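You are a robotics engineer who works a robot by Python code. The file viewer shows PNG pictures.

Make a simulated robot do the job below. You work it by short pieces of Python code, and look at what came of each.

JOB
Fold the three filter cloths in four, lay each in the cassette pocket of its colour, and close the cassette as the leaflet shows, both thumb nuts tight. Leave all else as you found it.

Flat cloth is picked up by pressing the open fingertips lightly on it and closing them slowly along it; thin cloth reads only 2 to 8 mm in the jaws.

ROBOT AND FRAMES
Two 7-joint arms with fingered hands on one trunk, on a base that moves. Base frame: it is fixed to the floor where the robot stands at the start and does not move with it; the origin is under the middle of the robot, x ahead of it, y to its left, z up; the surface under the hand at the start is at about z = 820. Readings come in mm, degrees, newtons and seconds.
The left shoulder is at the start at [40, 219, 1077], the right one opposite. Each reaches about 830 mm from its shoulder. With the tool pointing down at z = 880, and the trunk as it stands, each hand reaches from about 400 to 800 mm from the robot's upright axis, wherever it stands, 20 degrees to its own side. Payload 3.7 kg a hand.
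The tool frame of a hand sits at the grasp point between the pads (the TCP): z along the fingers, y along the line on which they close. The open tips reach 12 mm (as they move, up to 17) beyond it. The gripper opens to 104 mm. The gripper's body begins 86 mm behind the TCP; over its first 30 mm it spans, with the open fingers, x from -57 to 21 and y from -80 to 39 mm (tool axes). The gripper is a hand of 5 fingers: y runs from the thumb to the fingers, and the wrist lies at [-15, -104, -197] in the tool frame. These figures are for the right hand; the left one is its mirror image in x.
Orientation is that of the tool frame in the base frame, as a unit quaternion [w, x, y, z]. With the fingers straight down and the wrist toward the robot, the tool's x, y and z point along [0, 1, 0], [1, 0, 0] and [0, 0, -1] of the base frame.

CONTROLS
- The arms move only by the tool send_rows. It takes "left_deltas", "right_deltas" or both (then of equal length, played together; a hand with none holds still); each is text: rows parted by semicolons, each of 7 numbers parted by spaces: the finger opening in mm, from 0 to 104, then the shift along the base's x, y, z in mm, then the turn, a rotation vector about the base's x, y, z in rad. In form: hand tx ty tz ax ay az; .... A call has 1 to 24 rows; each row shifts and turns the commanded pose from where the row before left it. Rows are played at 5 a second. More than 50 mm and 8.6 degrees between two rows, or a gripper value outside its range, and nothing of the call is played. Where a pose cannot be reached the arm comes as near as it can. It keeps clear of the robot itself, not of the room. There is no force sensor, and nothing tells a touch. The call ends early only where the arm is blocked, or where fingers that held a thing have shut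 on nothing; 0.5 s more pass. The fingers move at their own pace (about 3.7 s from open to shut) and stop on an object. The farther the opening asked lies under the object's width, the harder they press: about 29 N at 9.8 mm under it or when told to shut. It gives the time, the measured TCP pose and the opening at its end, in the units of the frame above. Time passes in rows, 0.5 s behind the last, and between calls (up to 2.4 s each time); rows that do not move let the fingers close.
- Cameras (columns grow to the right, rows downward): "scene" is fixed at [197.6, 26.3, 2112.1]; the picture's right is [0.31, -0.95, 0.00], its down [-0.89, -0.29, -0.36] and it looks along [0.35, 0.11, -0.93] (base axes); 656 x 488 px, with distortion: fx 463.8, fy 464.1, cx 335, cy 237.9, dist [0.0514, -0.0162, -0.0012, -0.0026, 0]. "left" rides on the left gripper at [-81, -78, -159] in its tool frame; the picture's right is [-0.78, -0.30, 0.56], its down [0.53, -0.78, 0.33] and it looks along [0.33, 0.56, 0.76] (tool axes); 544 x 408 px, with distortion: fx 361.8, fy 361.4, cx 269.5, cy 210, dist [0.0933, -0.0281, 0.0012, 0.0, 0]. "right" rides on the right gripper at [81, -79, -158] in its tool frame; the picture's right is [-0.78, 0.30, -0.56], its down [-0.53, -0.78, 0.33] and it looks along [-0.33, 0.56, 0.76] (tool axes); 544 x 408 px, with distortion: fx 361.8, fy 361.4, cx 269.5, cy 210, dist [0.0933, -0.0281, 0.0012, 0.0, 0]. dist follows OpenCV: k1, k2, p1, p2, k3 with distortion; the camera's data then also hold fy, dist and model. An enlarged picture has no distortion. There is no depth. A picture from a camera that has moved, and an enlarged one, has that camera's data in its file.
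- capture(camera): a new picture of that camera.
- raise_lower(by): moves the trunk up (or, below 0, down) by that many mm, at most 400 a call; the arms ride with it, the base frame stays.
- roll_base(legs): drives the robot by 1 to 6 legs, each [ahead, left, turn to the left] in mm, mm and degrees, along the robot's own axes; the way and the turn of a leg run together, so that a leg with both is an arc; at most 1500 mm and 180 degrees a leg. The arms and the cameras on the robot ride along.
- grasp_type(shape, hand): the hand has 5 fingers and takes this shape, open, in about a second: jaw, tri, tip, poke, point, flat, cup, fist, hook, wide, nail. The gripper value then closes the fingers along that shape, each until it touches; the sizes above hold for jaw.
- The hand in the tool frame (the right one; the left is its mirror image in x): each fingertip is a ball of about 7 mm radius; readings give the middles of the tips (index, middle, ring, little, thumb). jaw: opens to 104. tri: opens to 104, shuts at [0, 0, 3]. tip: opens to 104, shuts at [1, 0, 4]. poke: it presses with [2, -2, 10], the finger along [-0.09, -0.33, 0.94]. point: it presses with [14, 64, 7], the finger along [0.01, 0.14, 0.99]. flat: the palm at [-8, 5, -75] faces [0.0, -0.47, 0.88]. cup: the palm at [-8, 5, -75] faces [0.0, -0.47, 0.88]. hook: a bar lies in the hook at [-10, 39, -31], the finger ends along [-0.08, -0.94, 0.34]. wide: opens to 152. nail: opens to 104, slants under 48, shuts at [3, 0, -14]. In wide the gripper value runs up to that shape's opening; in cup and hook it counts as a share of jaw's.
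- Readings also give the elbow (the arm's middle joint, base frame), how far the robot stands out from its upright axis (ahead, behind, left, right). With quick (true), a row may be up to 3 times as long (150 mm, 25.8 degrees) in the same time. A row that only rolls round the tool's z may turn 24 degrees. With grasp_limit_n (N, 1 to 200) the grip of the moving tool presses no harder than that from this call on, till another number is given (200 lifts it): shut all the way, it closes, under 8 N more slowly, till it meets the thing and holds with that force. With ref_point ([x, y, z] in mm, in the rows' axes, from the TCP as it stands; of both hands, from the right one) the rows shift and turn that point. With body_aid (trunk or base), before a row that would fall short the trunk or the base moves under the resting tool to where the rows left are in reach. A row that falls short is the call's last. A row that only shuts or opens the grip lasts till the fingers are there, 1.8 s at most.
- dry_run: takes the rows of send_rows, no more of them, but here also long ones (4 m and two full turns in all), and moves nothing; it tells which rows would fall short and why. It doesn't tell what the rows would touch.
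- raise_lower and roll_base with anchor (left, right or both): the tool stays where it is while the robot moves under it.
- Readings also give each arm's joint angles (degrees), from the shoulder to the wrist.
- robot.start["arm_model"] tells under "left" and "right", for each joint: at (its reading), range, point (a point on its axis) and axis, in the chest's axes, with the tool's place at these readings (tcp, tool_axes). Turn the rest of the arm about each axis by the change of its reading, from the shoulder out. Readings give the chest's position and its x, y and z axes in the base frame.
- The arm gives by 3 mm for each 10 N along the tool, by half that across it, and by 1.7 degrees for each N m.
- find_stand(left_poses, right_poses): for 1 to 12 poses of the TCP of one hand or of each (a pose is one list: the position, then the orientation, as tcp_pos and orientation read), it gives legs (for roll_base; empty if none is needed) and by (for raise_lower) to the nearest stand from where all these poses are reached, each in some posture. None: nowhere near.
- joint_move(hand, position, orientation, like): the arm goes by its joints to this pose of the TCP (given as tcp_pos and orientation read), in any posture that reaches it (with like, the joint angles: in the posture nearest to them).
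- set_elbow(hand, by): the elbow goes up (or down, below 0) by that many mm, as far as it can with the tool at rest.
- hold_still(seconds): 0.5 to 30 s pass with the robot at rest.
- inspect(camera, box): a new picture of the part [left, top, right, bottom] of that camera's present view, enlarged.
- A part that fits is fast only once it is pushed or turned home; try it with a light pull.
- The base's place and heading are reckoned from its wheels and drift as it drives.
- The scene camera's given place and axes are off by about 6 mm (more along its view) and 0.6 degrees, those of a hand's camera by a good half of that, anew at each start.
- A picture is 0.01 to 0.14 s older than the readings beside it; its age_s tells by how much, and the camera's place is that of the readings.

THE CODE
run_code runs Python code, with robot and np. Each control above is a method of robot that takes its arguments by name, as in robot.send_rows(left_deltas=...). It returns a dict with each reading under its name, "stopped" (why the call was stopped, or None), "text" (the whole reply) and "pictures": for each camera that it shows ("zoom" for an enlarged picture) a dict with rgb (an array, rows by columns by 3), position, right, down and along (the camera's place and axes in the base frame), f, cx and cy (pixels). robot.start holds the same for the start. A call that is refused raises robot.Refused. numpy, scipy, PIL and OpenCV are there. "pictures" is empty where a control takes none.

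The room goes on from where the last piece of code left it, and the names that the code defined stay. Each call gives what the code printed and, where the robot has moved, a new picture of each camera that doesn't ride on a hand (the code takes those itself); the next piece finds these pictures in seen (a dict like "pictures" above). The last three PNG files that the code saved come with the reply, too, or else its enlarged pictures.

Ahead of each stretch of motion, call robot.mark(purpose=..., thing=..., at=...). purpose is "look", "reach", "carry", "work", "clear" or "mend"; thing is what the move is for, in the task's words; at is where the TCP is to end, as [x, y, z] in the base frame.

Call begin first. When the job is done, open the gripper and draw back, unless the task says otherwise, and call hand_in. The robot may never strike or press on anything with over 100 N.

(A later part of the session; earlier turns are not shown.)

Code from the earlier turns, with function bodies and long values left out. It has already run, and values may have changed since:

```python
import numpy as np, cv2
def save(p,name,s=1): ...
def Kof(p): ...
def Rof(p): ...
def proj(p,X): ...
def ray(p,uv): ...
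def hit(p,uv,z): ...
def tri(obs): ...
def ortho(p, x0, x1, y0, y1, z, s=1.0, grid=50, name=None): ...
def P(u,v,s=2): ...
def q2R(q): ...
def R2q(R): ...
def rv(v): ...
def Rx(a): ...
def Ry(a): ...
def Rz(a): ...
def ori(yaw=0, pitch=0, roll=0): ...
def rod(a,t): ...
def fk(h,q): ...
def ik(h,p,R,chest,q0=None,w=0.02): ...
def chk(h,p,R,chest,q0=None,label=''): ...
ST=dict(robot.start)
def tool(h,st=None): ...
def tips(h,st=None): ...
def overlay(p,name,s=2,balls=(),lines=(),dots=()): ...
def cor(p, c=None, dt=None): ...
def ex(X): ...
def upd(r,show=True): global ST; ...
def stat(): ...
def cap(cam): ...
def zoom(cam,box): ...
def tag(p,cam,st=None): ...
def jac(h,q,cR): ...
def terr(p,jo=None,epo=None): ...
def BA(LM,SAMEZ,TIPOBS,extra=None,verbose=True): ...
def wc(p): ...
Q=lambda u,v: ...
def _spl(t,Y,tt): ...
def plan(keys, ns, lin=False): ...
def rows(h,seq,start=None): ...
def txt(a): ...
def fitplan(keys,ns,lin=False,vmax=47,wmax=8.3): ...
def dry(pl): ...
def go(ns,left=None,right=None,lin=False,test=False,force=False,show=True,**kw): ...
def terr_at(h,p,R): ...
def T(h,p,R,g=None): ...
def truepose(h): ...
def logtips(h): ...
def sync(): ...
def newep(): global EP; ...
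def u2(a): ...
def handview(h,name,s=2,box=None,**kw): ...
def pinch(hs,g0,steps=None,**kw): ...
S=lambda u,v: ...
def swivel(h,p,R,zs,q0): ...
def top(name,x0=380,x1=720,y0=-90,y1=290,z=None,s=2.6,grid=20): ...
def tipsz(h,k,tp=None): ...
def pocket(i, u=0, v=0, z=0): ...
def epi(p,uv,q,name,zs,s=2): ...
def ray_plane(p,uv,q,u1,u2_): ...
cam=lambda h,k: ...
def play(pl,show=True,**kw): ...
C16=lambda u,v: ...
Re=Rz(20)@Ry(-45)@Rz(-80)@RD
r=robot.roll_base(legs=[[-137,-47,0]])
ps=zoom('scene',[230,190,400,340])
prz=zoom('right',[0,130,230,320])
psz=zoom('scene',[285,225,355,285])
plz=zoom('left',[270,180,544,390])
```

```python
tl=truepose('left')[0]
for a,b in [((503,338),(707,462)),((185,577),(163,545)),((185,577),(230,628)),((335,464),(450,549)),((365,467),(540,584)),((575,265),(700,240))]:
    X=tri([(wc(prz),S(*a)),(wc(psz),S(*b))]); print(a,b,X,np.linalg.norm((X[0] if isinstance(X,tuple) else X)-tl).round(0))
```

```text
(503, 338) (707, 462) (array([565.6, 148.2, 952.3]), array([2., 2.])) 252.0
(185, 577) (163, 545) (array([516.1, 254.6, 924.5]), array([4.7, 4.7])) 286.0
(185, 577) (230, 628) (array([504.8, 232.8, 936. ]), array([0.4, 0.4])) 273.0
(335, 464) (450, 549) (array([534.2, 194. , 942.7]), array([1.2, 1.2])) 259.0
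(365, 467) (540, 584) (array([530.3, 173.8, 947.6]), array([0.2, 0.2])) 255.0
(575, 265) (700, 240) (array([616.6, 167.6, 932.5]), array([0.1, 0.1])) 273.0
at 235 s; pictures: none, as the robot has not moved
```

```python
robot.mark(purpose='reach',thing='second corner of the cream filter cloth',at=[530,175,965])
Re2=Rz(-50)@Re
pl=go([9],left=[(np.array([580,200,1200.]),Re2,0)],right=[(np.array([525,70,965.]),ori(-8,0,70),36)],test=True)
ch=np.array(ST['chest position'])
chk('left',[580,200,1200],Re2,ch,ST['left_joint angles']); chk('right',[525,70,965],ori(-8,0,70),ch,ST['right_joint angles']); chk('right',[540,185,965],ori(-8,0,70),ch,ST['right_joint angles'])
```

```text
test 9 rows: every row is in reach
 left [580, 200, 1200] err 0.0 q [ 91.  35. -49.  83. 108. -75. -73.] marg 40 j6 elb [ 345.  511. 1145.]
 right [525, 70, 965] err 0.0 q [ 37.  50. -47. 121.  40. -31. 100.] marg 23 j4 elb [ 215. -329.  962.]
 right [540, 185, 965] err 0.0 q [ 38.  26. -49. 114.  25. -45. 101.] marg 30 j4 elb [ 267. -219.  906.]
at 235 s; pictures: scene
```

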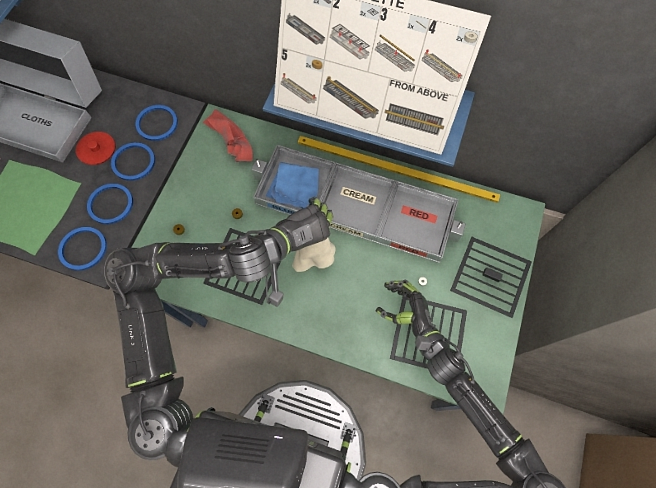

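```python
play(pl)
pr=handview('right','r.png')
prz=zoom('right',[60,110,330,330]); save(prz,'rz.png',1.6)
psz=zoom('scene',[280,225,365,290]); save(psz,'z.png',1.6)
```

```text
left [ 580.2  199.8 1200.3] err [ 0.2 -0.2  0.3] [-0.1  0.2 -0. ] w 7.8 q [92, 35, -51, 84, 109, -74, -72]
right [525.6  68.9 964.6] err [ 0.6 -1.1 -0.4] [ 0.1  0.  -0.3] w 35.3 q [56, 58, -72, 121, 21, -23, 128]
t 240.3 chest [37.8, 126.9, 1126.8] base [35.8, 128.1, -0.3]
at 241 s; pictures: scene, r.png, rz.png, z.png
```

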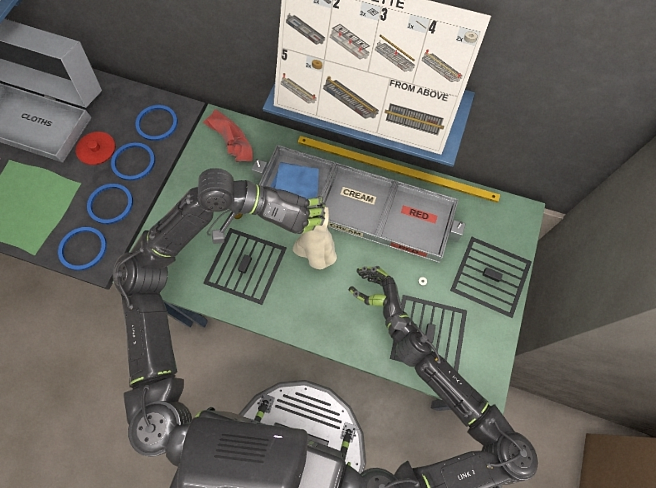

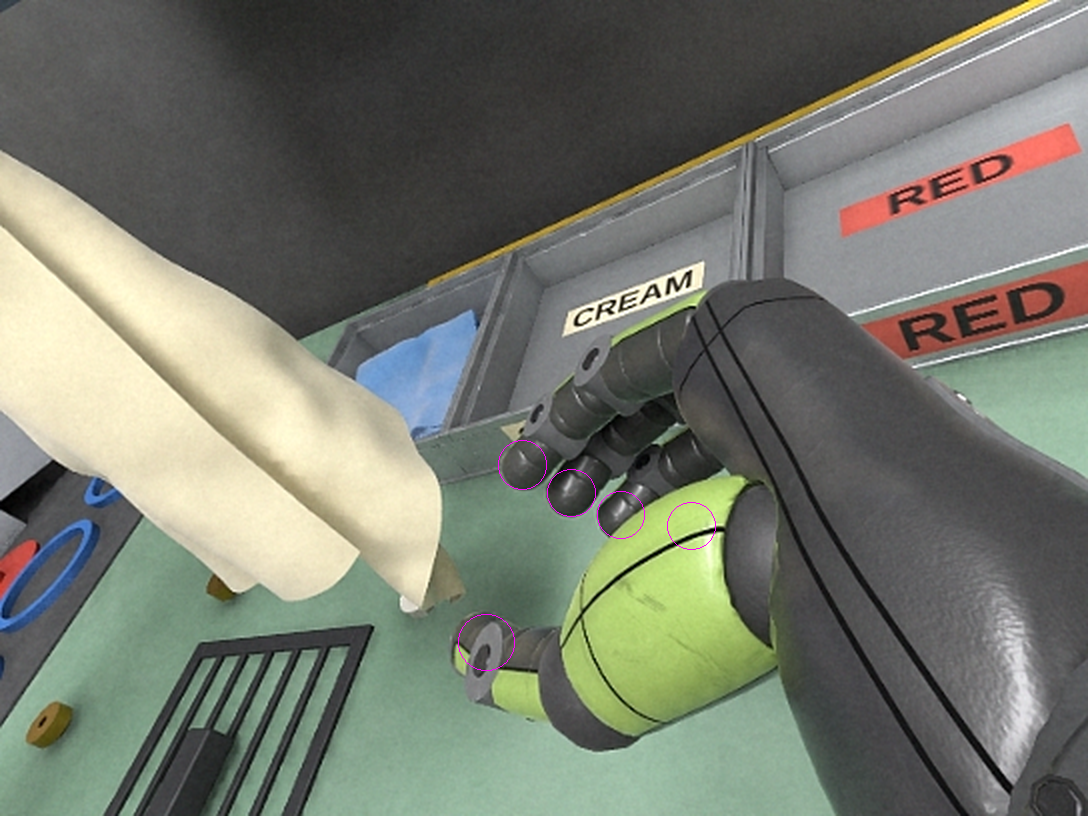

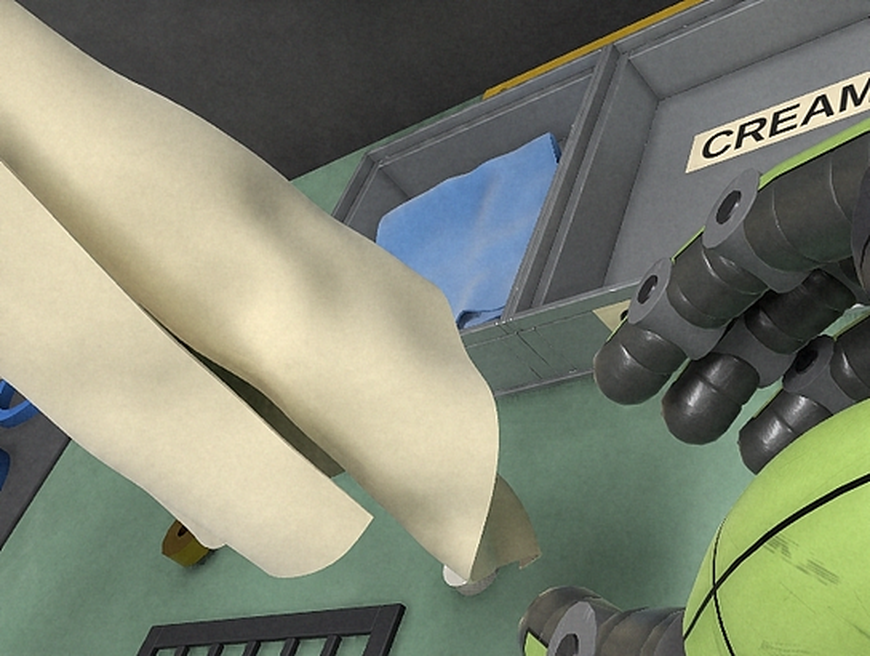

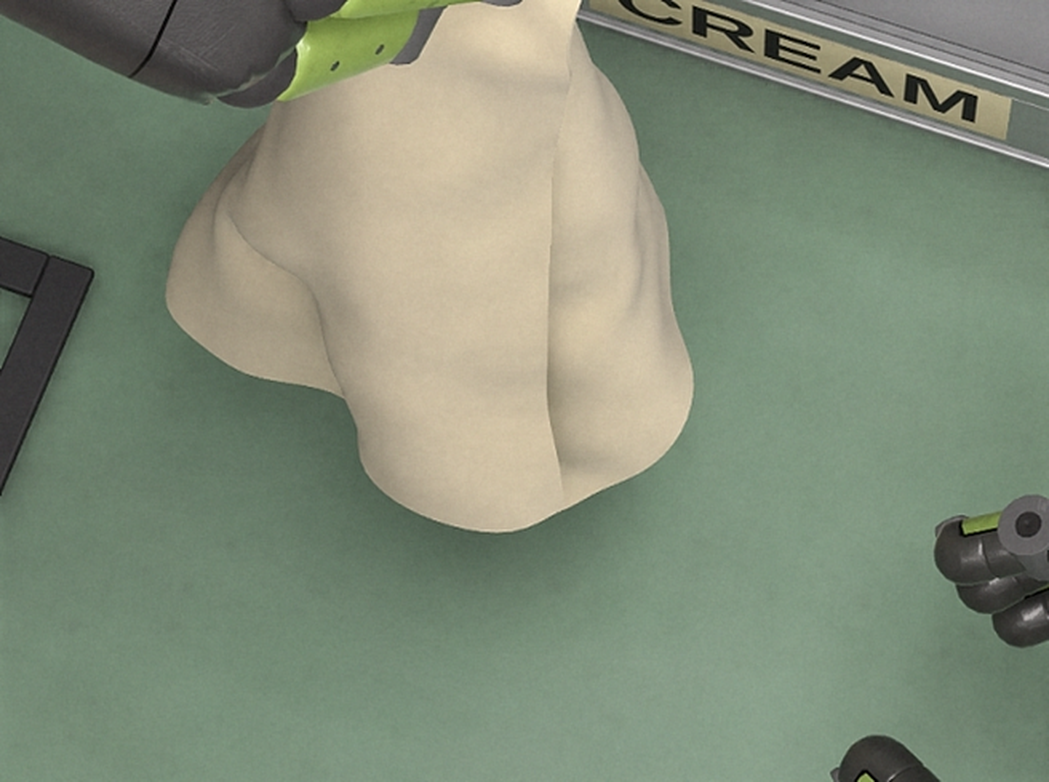

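```python
def mask_c(p):
    a=p['rgb'].astype(int); return (a[...,0]>a[...,1]+3)&(a[...,0]>a[...,2]+20)&(a[...,0]>120)&(a[...,1]>a[...,0]-45)
for i in range(3):
    q=zoom('right',[60,110,330,330]); m=mask_c(q); print(q.get('age_s'),m.sum(),np.argwhere(m).mean(0).round(1))
prz=q; save(prz,'rz.png',1.6)
psz=zoom('scene',[280,225,365,290]); save(psz,'z.png',1.6)
```

```text
0.038 68659 [200.1 148.7]
0.038 68862 [200.5 148.1]
0.038 68780 [200.3 148.6]
at 241 s; pictures: rz.png, z.png
```

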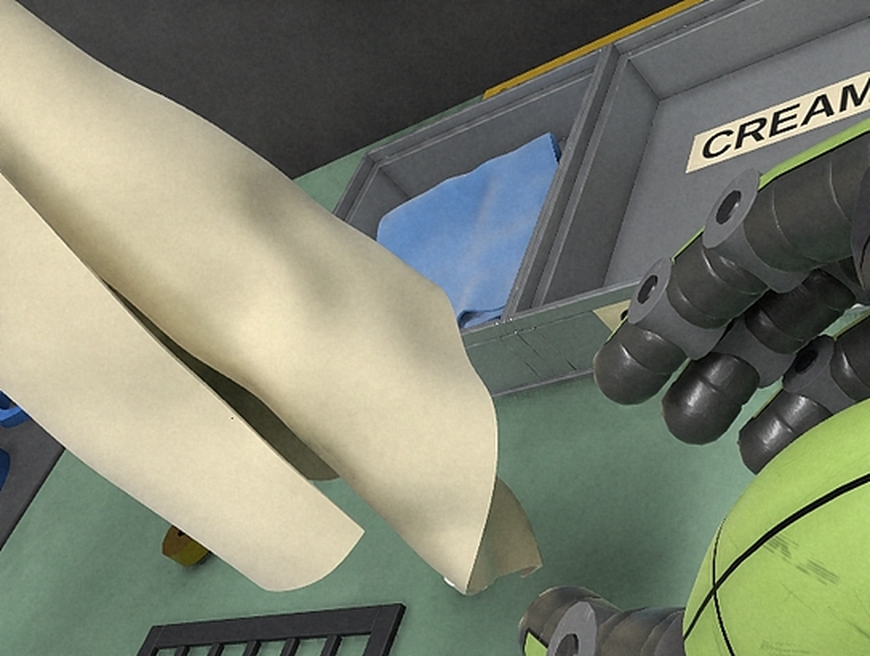

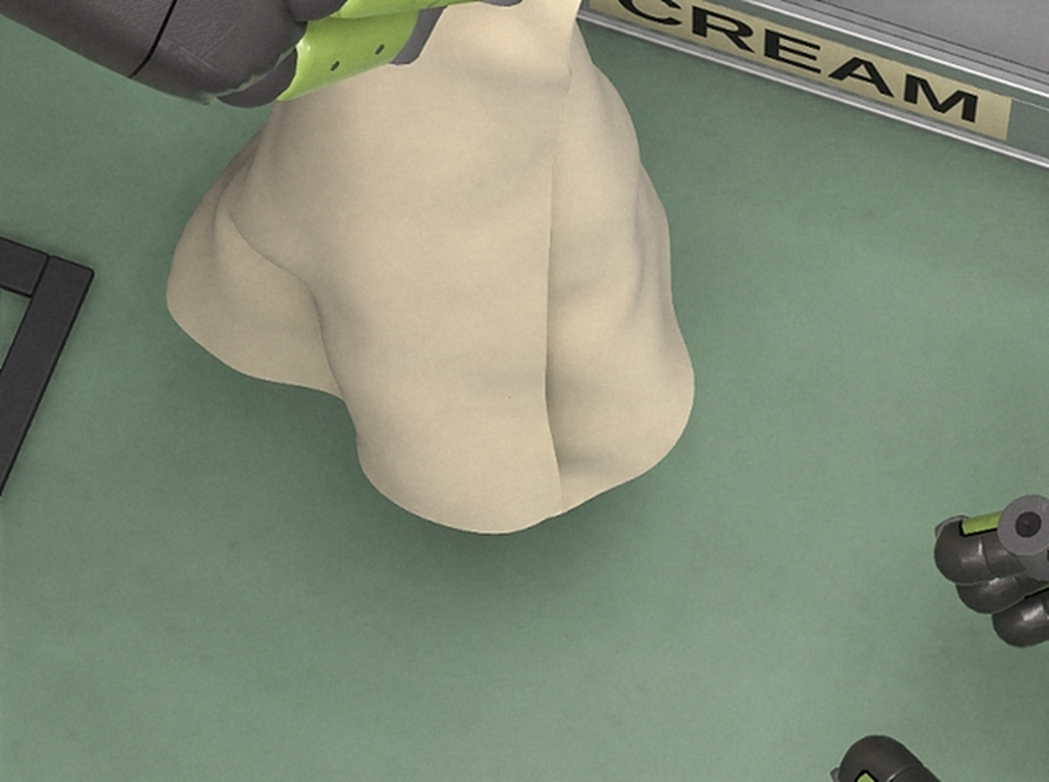

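```python
def curve3(pa,ua,pb,ub,n=400):
    # ua: clicks on a curve in picture a; ub: polyline of the same curve in picture b
    ub=np.array(ub,float); t=np.linspace(0,len(ub)-1,n); B=np.c_[np.interp(t,range(len(ub)),ub[:,0]),np.interp(t,range(len(ub)),ub[:,1])]
    out=[]
    for a in ua:
        rs=[tri([(pa,a),(pb,b)]) for b in B[::2]]; i=int(np.argmin([r[1].sum() for r in rs])); out.append(rs[i]); 
    return out
a_,b_=wc(prz),wc(psz)
print('corner',tri([(a_,S(364,531)),(b_,S(562,513))]))
print('edge');[print(x) for x in curve3(a_,[S(*u) for u in [(320,495),(270,447),(210,390),(105,278),(2,172)]],b_,[S(*u) for u in [(562,513),(557,460),(547,400),(546,350),(548,250),(553,160),(568,90),(575,20)]])]
print('hem');[print(x) for x in curve3(a_,[S(*u) for u in [(345,560),(315,583),(275,591)]],b_,[S(*u) for u in [(562,513),(530,527),(490,534),(440,525),(390,500),(362,465)]])]
print('inner hem');[print(x) for x in curve3(a_,[S(*u) for u in [(467,594),(485,530),(497,450),(485,380)]],b_,[S(*u) for u in [(562,513),(610,490),(660,460),(688,420),(694,380),(675,320),(668,240)]])]
print(truepose('left')[0],truepose('right')[0])
```

```text
corner (array([537.3, 163.8, 954.5]), array([0., 0.]))
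edge
(array([538.4, 164.4, 969.1]), array([0., 0.]))
(array([542. , 166.3, 984.8]), array([0., 0.]))
(array([ 546.1,  169.1, 1002.5]), array([0., 0.]))
(array([ 553.3,  170.6, 1033.8]), array([0.1, 0.1]))
(array([ 559. ,  171.6, 1061.1]), array([0., 0.]))
hem
(array([532.3, 171.3, 951.3]), array([0., 0.]))
(array([528.9, 183.1, 948.7]), array([0., 0.]))
(array([529.6, 199.7, 947.9]), array([0.5, 0.5]))
inner hem
(array([546.5, 169.8, 912.3]), array([3.3, 3.3]))
(array([555. , 159.4, 922.3]), array([0., 0.]))
(array([567.5, 146.9, 937.6]), array([0.1, 0.1]))
(array([585.9, 151.6, 945.2]), array([0., 0.]))
[ 577.84321469  197.74235592 1199.80321621] [523.32445378  72.21953583 969.30674278]
at 241 s; pictures: none, as the robot has not moved
```

```python
Rr=ori(-12,0,70)
k1=T('right',[528,148,973],Rr,26); k2=T('right',[527,180,971],Rr,24)
go([4,4],right=[k1,k2])
pr=handview('right','r.png')
prz=zoom('right',[150,170,370,350]); save(prz,'rz.png',1.6)
psz=zoom('scene',[280,225,365,290]); save(psz,'z.png',1.6)
```

```text
left [ 580.3  200.9 1200.2] err [0.3 0.9 0.2] [-0.1  0.3  0.1] w 7.8 q [92, 35, -51, 84, 109, -74, -72]
right [529.5 177.6 965.2] err [ 0.4 -0.4 -0.6] [ 0.2  0.3 -0.1] w 24.8 q [54, 36, -70, 119, 10, -46, 132]
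t 243.3 chest [38.0, 127.7, 1125.9] base [35.8, 128.1, -0.3]
at 244 s; pictures: scene, r.png, rz.png, z.png
```

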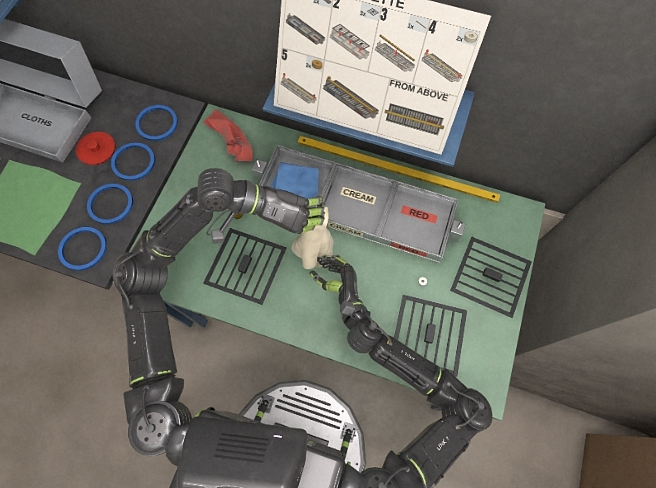

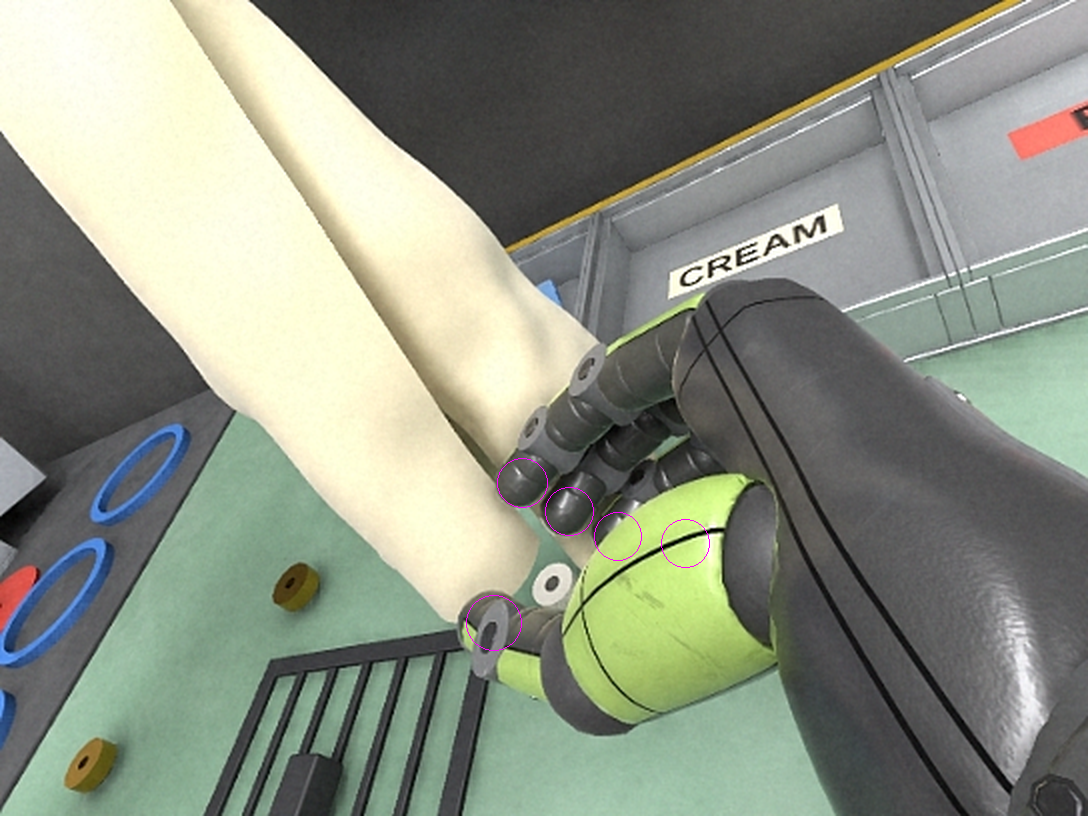

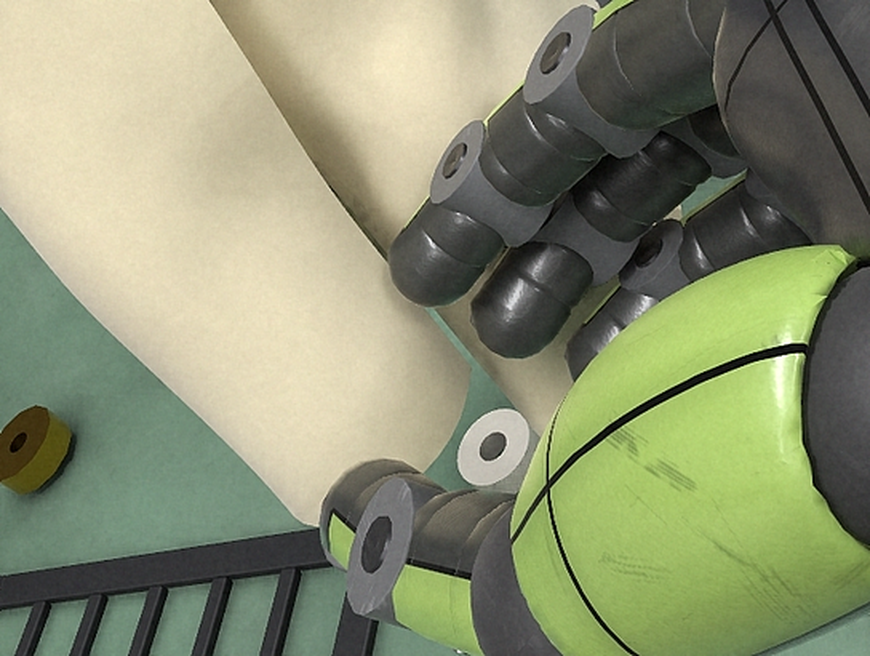

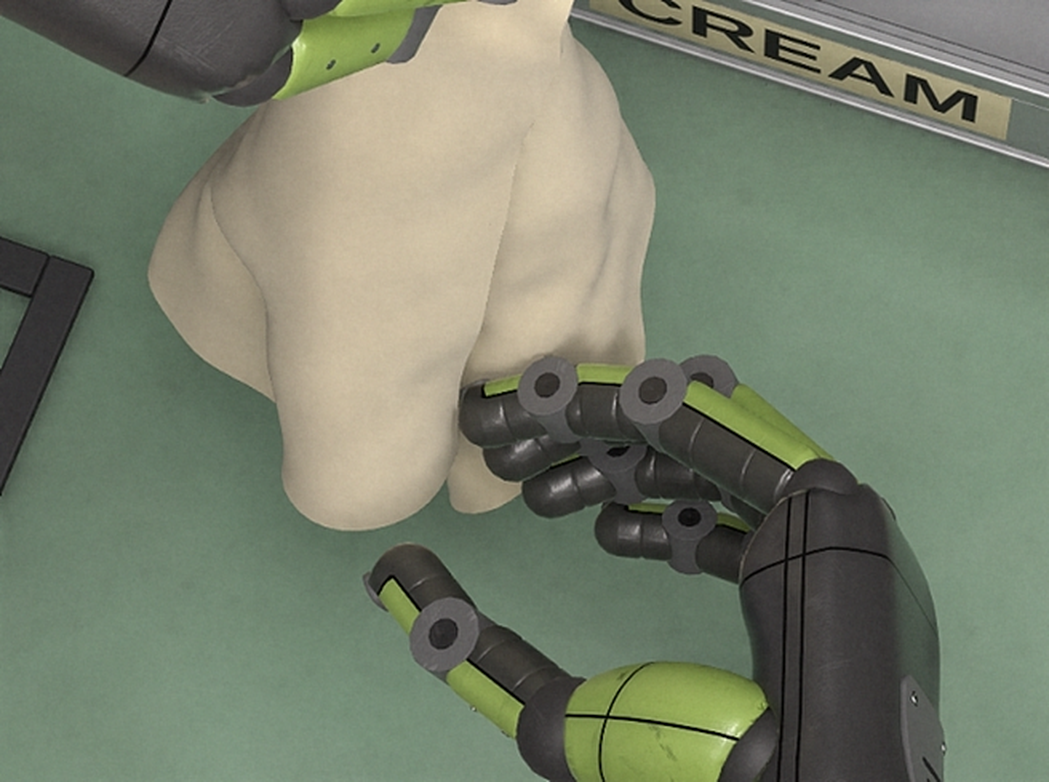

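```python
prz=zoom('right',[200,200,320,310]); save(prz,'rz.png',1.6)
psz=zoom('scene',[295,245,345,283]); save(psz,'z.png',1.6)
tp_,tR_=truepose('right'); print(tp_, (np.array(ST['right_fingertips'])@tR_.T+tp_).round(0))
```

```text
[526.97246132 180.35286138 970.20691365] [[547. 182. 974.]
 [546. 176. 958.]
 [544. 167. 945.]
 [543. 151. 935.]
 [508. 187. 969.]]
at 244 s; pictures: rz.png, z.png
```

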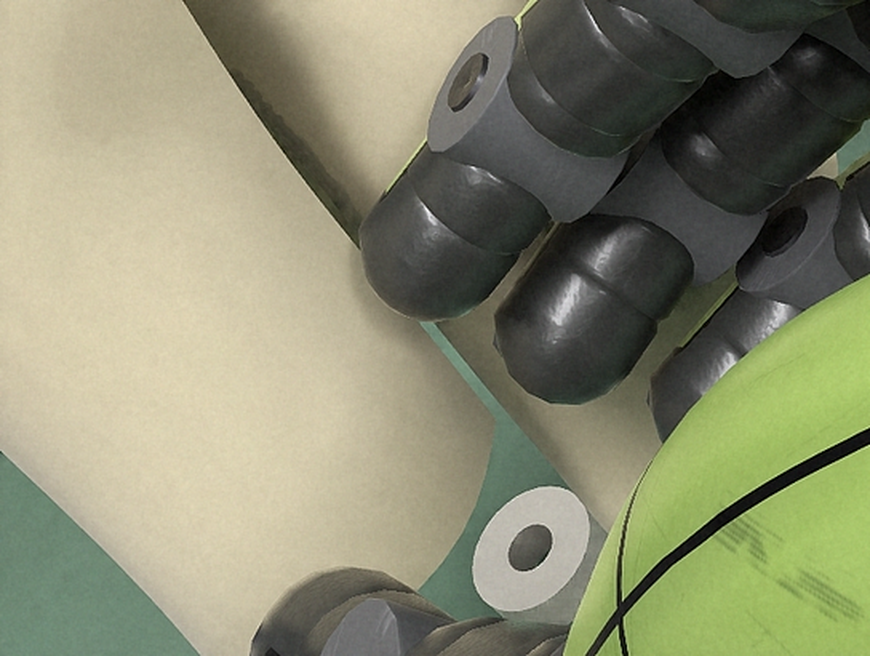

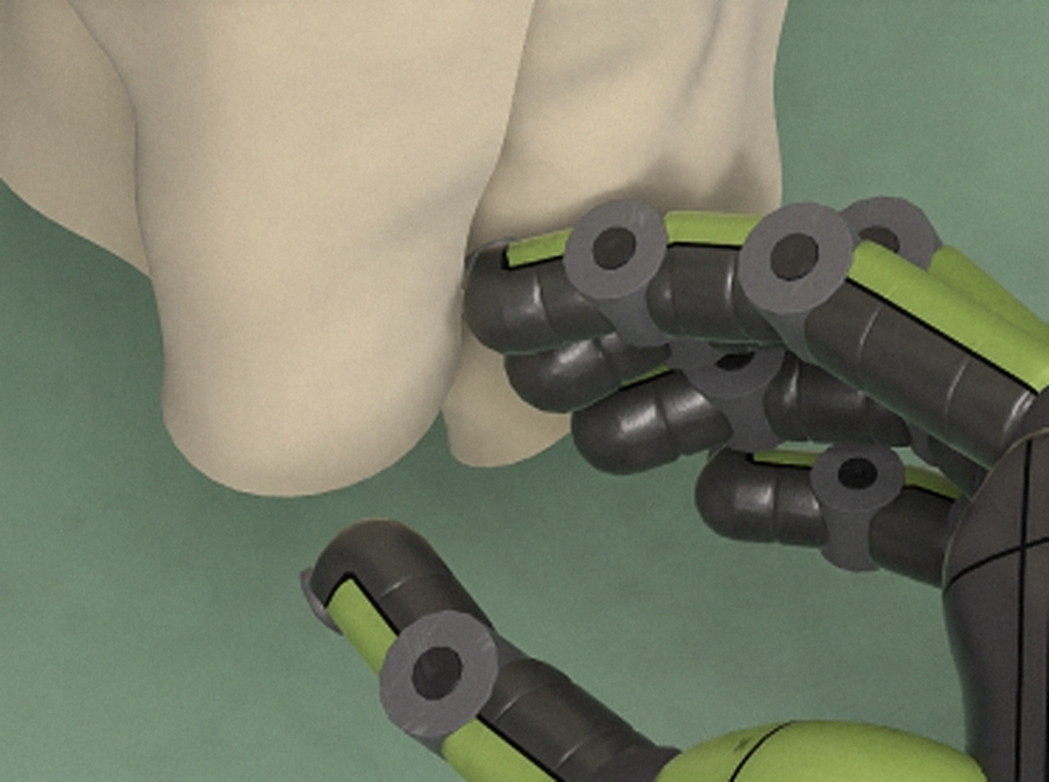

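```python
robot.mark(purpose='mend',thing='second corner of the cream filter cloth',at=[538,181,970])
k1=T('right',[533,158,973],Rr,26); k2=T('right',[538,166,972],Rr,26); k3=T('right',[536,183,971],Rr,26)
go([3,2,3],right=[k1,k2,k3])
prz=zoom('right',[150,170,370,350]); save(prz,'rz.png',1.6)
psz=zoom('scene',[280,225,365,290]); save(psz,'z.png',1.6)
```

```text
left [ 580.4  201.  1200.2] err [0.4 1.  0.2] [-0.1  0.3  0.1] w 7.8 q [92, 35, -51, 84, 109, -74, -72]
right [538.  180.7 965.6] err [-0.  -0.4 -0.2] [ 0.2  0.3 -0.1] w 26.0 q [55, 35, -70, 117, 11, -45, 132]
t 245.6 chest [38.1, 127.8, 1126.1] base [35.8, 128.1, -0.3]
at 246 s; pictures: scene, rz.png, z.png
```

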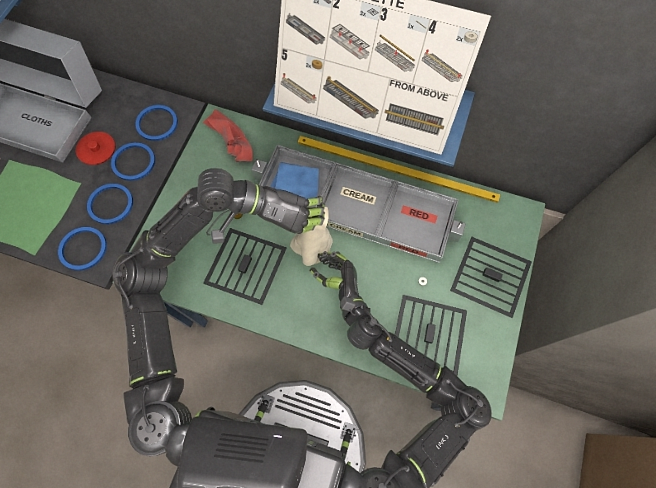

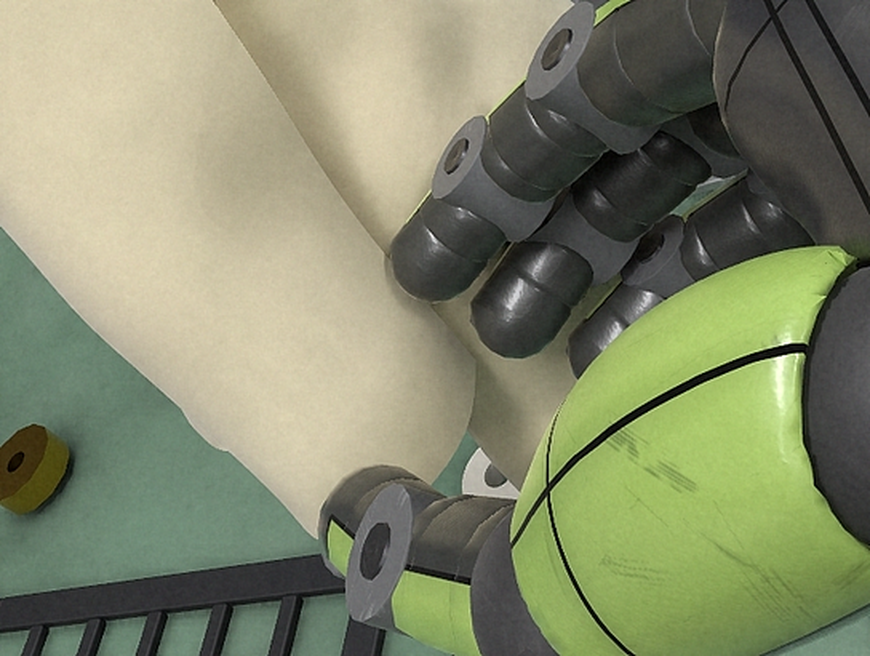

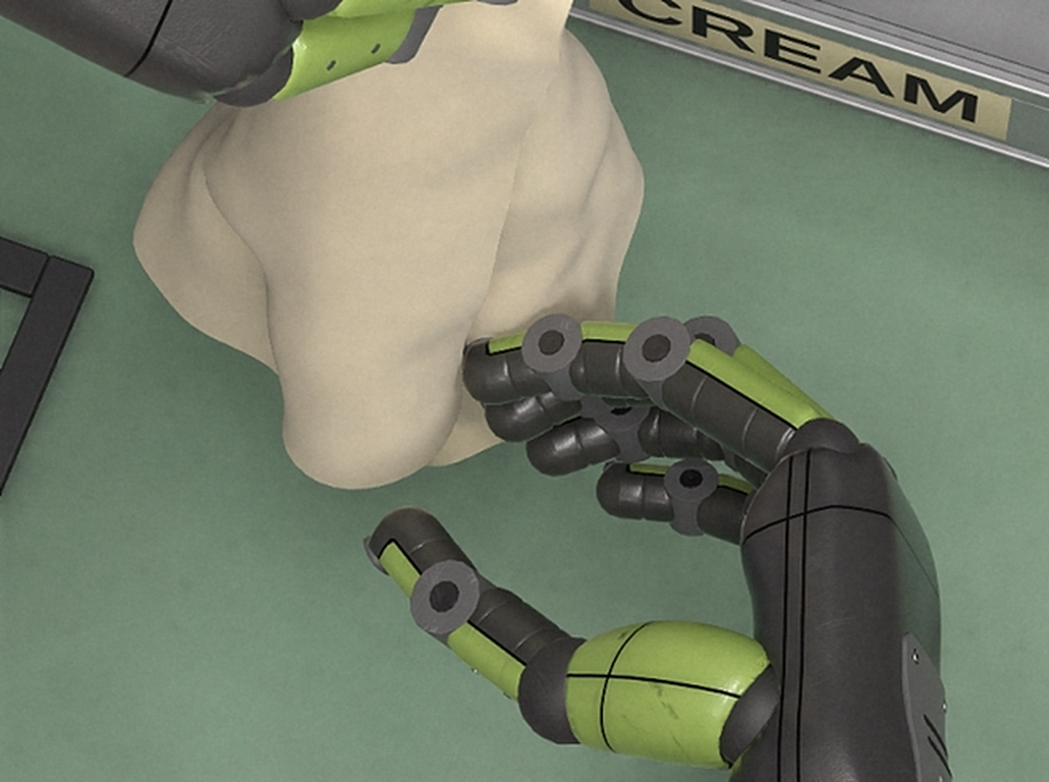

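```python
psz2=zoom('scene',[290,195,350,245]); save(psz2,'z.png',1.6)
pl_=handview('left','l.png')
plz=zoom('left',[220,200,400,340]); save(plz,'lz.png',1.6)
```

```text
at 246 s; pictures: z.png, l.png, lz.png
```

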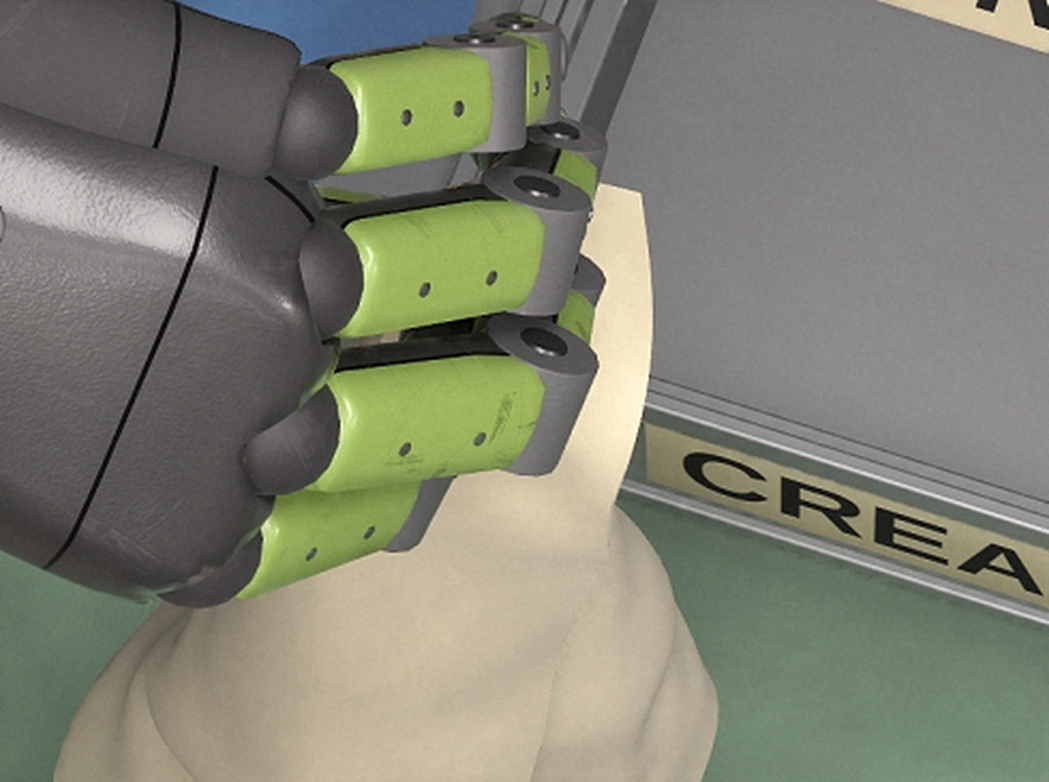

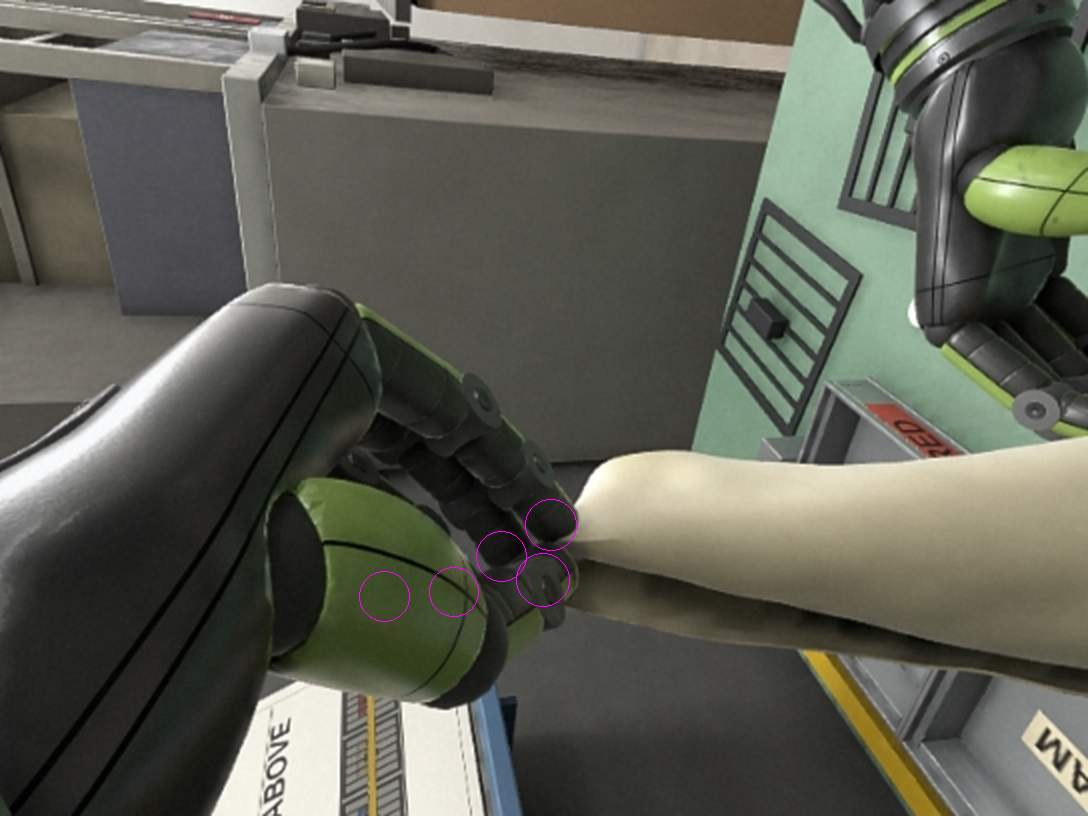

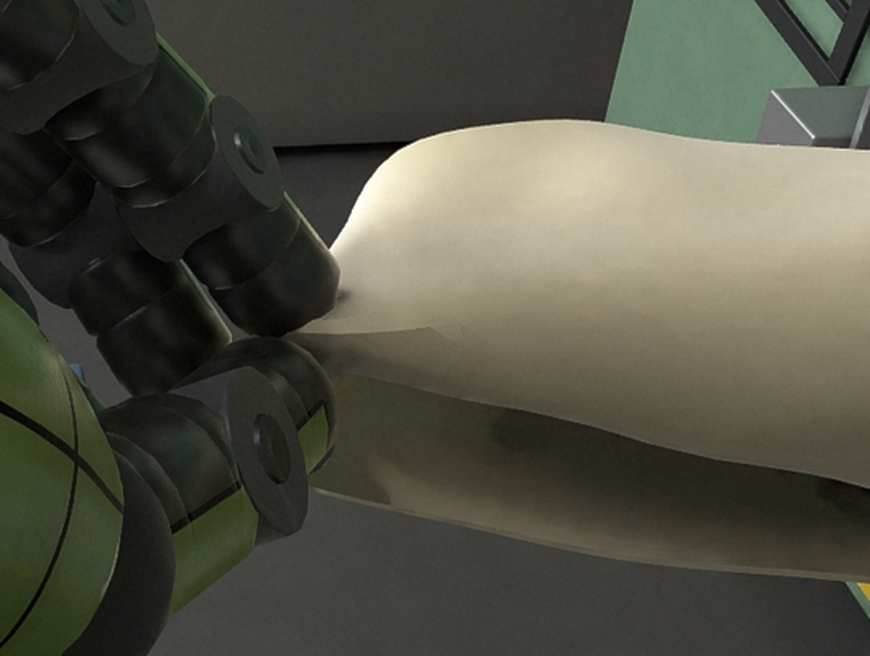

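```python
robot.mark(purpose='mend',thing='second corner of the cream filter cloth',at=[520,70,965])
Rs=ori(0,10,-45)
pl=go([4,14],left=[(np.array([580,205,1200.]),Rz(8)@Re2,0),(np.array([575,215,1200.]),Rs,0)],right=[(np.array([530,110,966.]),Rr,30),(np.array([520,65,965.]),ori(-10,0,68),36)],test=True)
chk('left',[575,215,1200],Rs,np.array(ST['chest position']),ST['left_joint angles'])
```

```text
test 23 rows: every row is in reach
 left [575, 215, 1200] err 0.0 q [ 97.  48. -64. 102.  83. -59.  70.] marg 42 j4 elb [ 298.  570. 1164.]
at 246 s; pictures: scene
```

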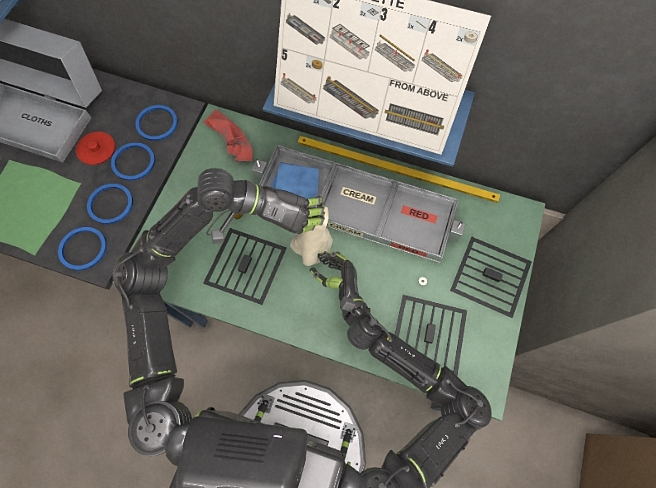

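```python
Rs=ori(0,12,-5)
go([4,12],left=[(np.array([580,205,1200.]),Rz(8)@Re2,0),(np.array([570,215,1200.]),Rs,0)],right=[(np.array([530,110,966.]),Rr,30),(np.array([515,55,968.]),ori(-10,0,68),36)])
pr=handview('right','r.png'); pl_=handview('left','l.png')
psz=zoom('scene',[270,195,370,290]); save(psz,'z.png',1.6)
```

```text
left [ 570.   214.9 1200. ] err [ 0.  -0.1  0. ] [ 0.2  0.  -0.2] w 7.8 q [108, 30, -67, 96, 66, -95, 62]
right [515.5  54.3 967.3] err [ 0.5 -0.7 -0.7] [ 0.   0.  -0.2] w 35.3 q [55, 61, -70, 125, 23, -27, 127]
t 251.1 chest [37.8, 126.4, 1125.8] base [35.8, 128.1, -0.3]
at 251 s; pictures: scene, r.png, l.png, z.png
```

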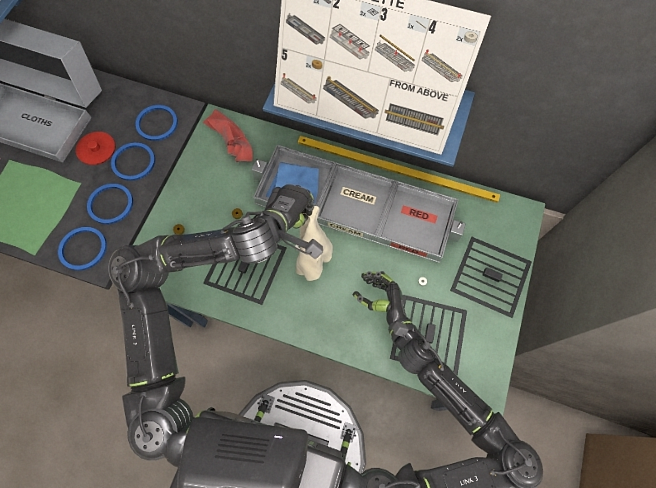

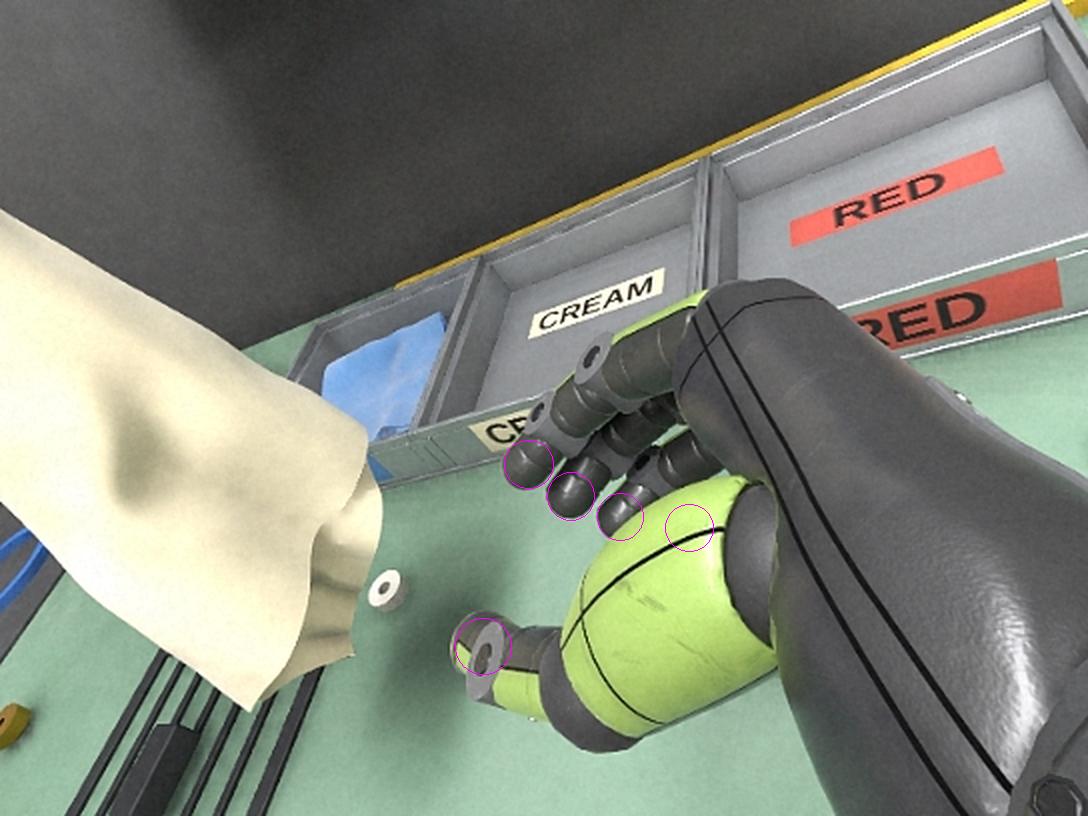

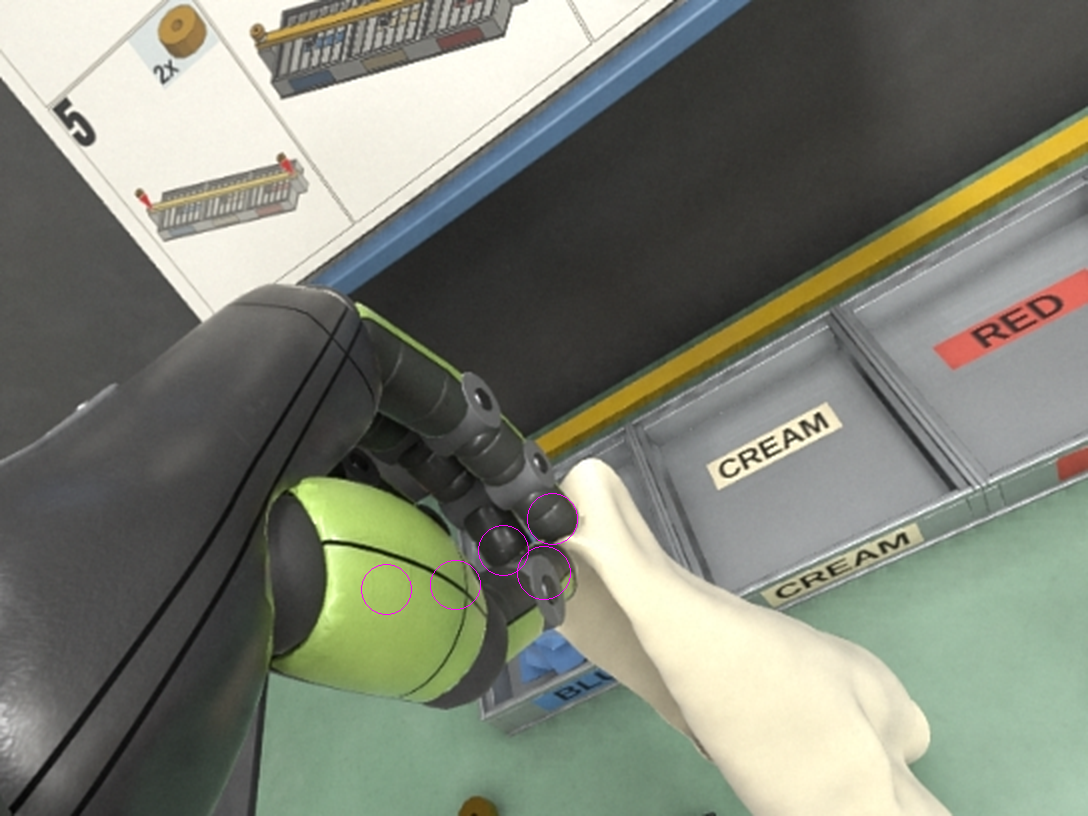

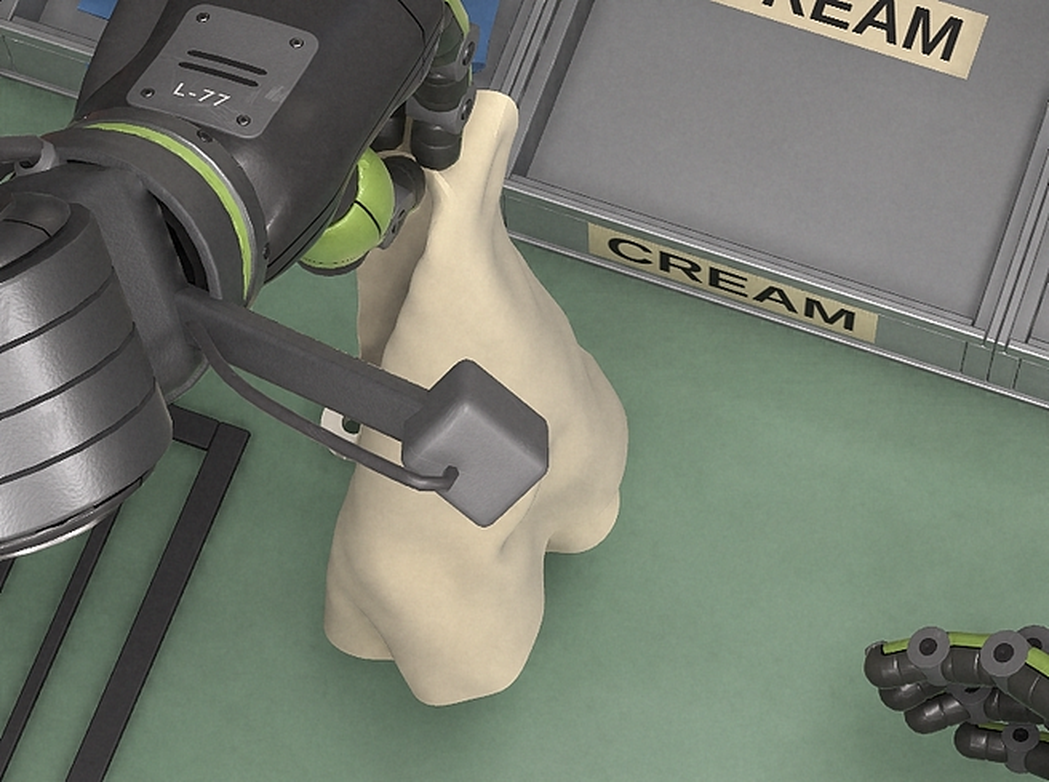

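```python
pr=handview('right','r.png'); pl_=handview('left','l.png')
psz=zoom('scene',[270,195,370,290]); save(psz,'z.png',1.6)
```

```text
at 251 s; pictures: r.png, l.png, z.png
```

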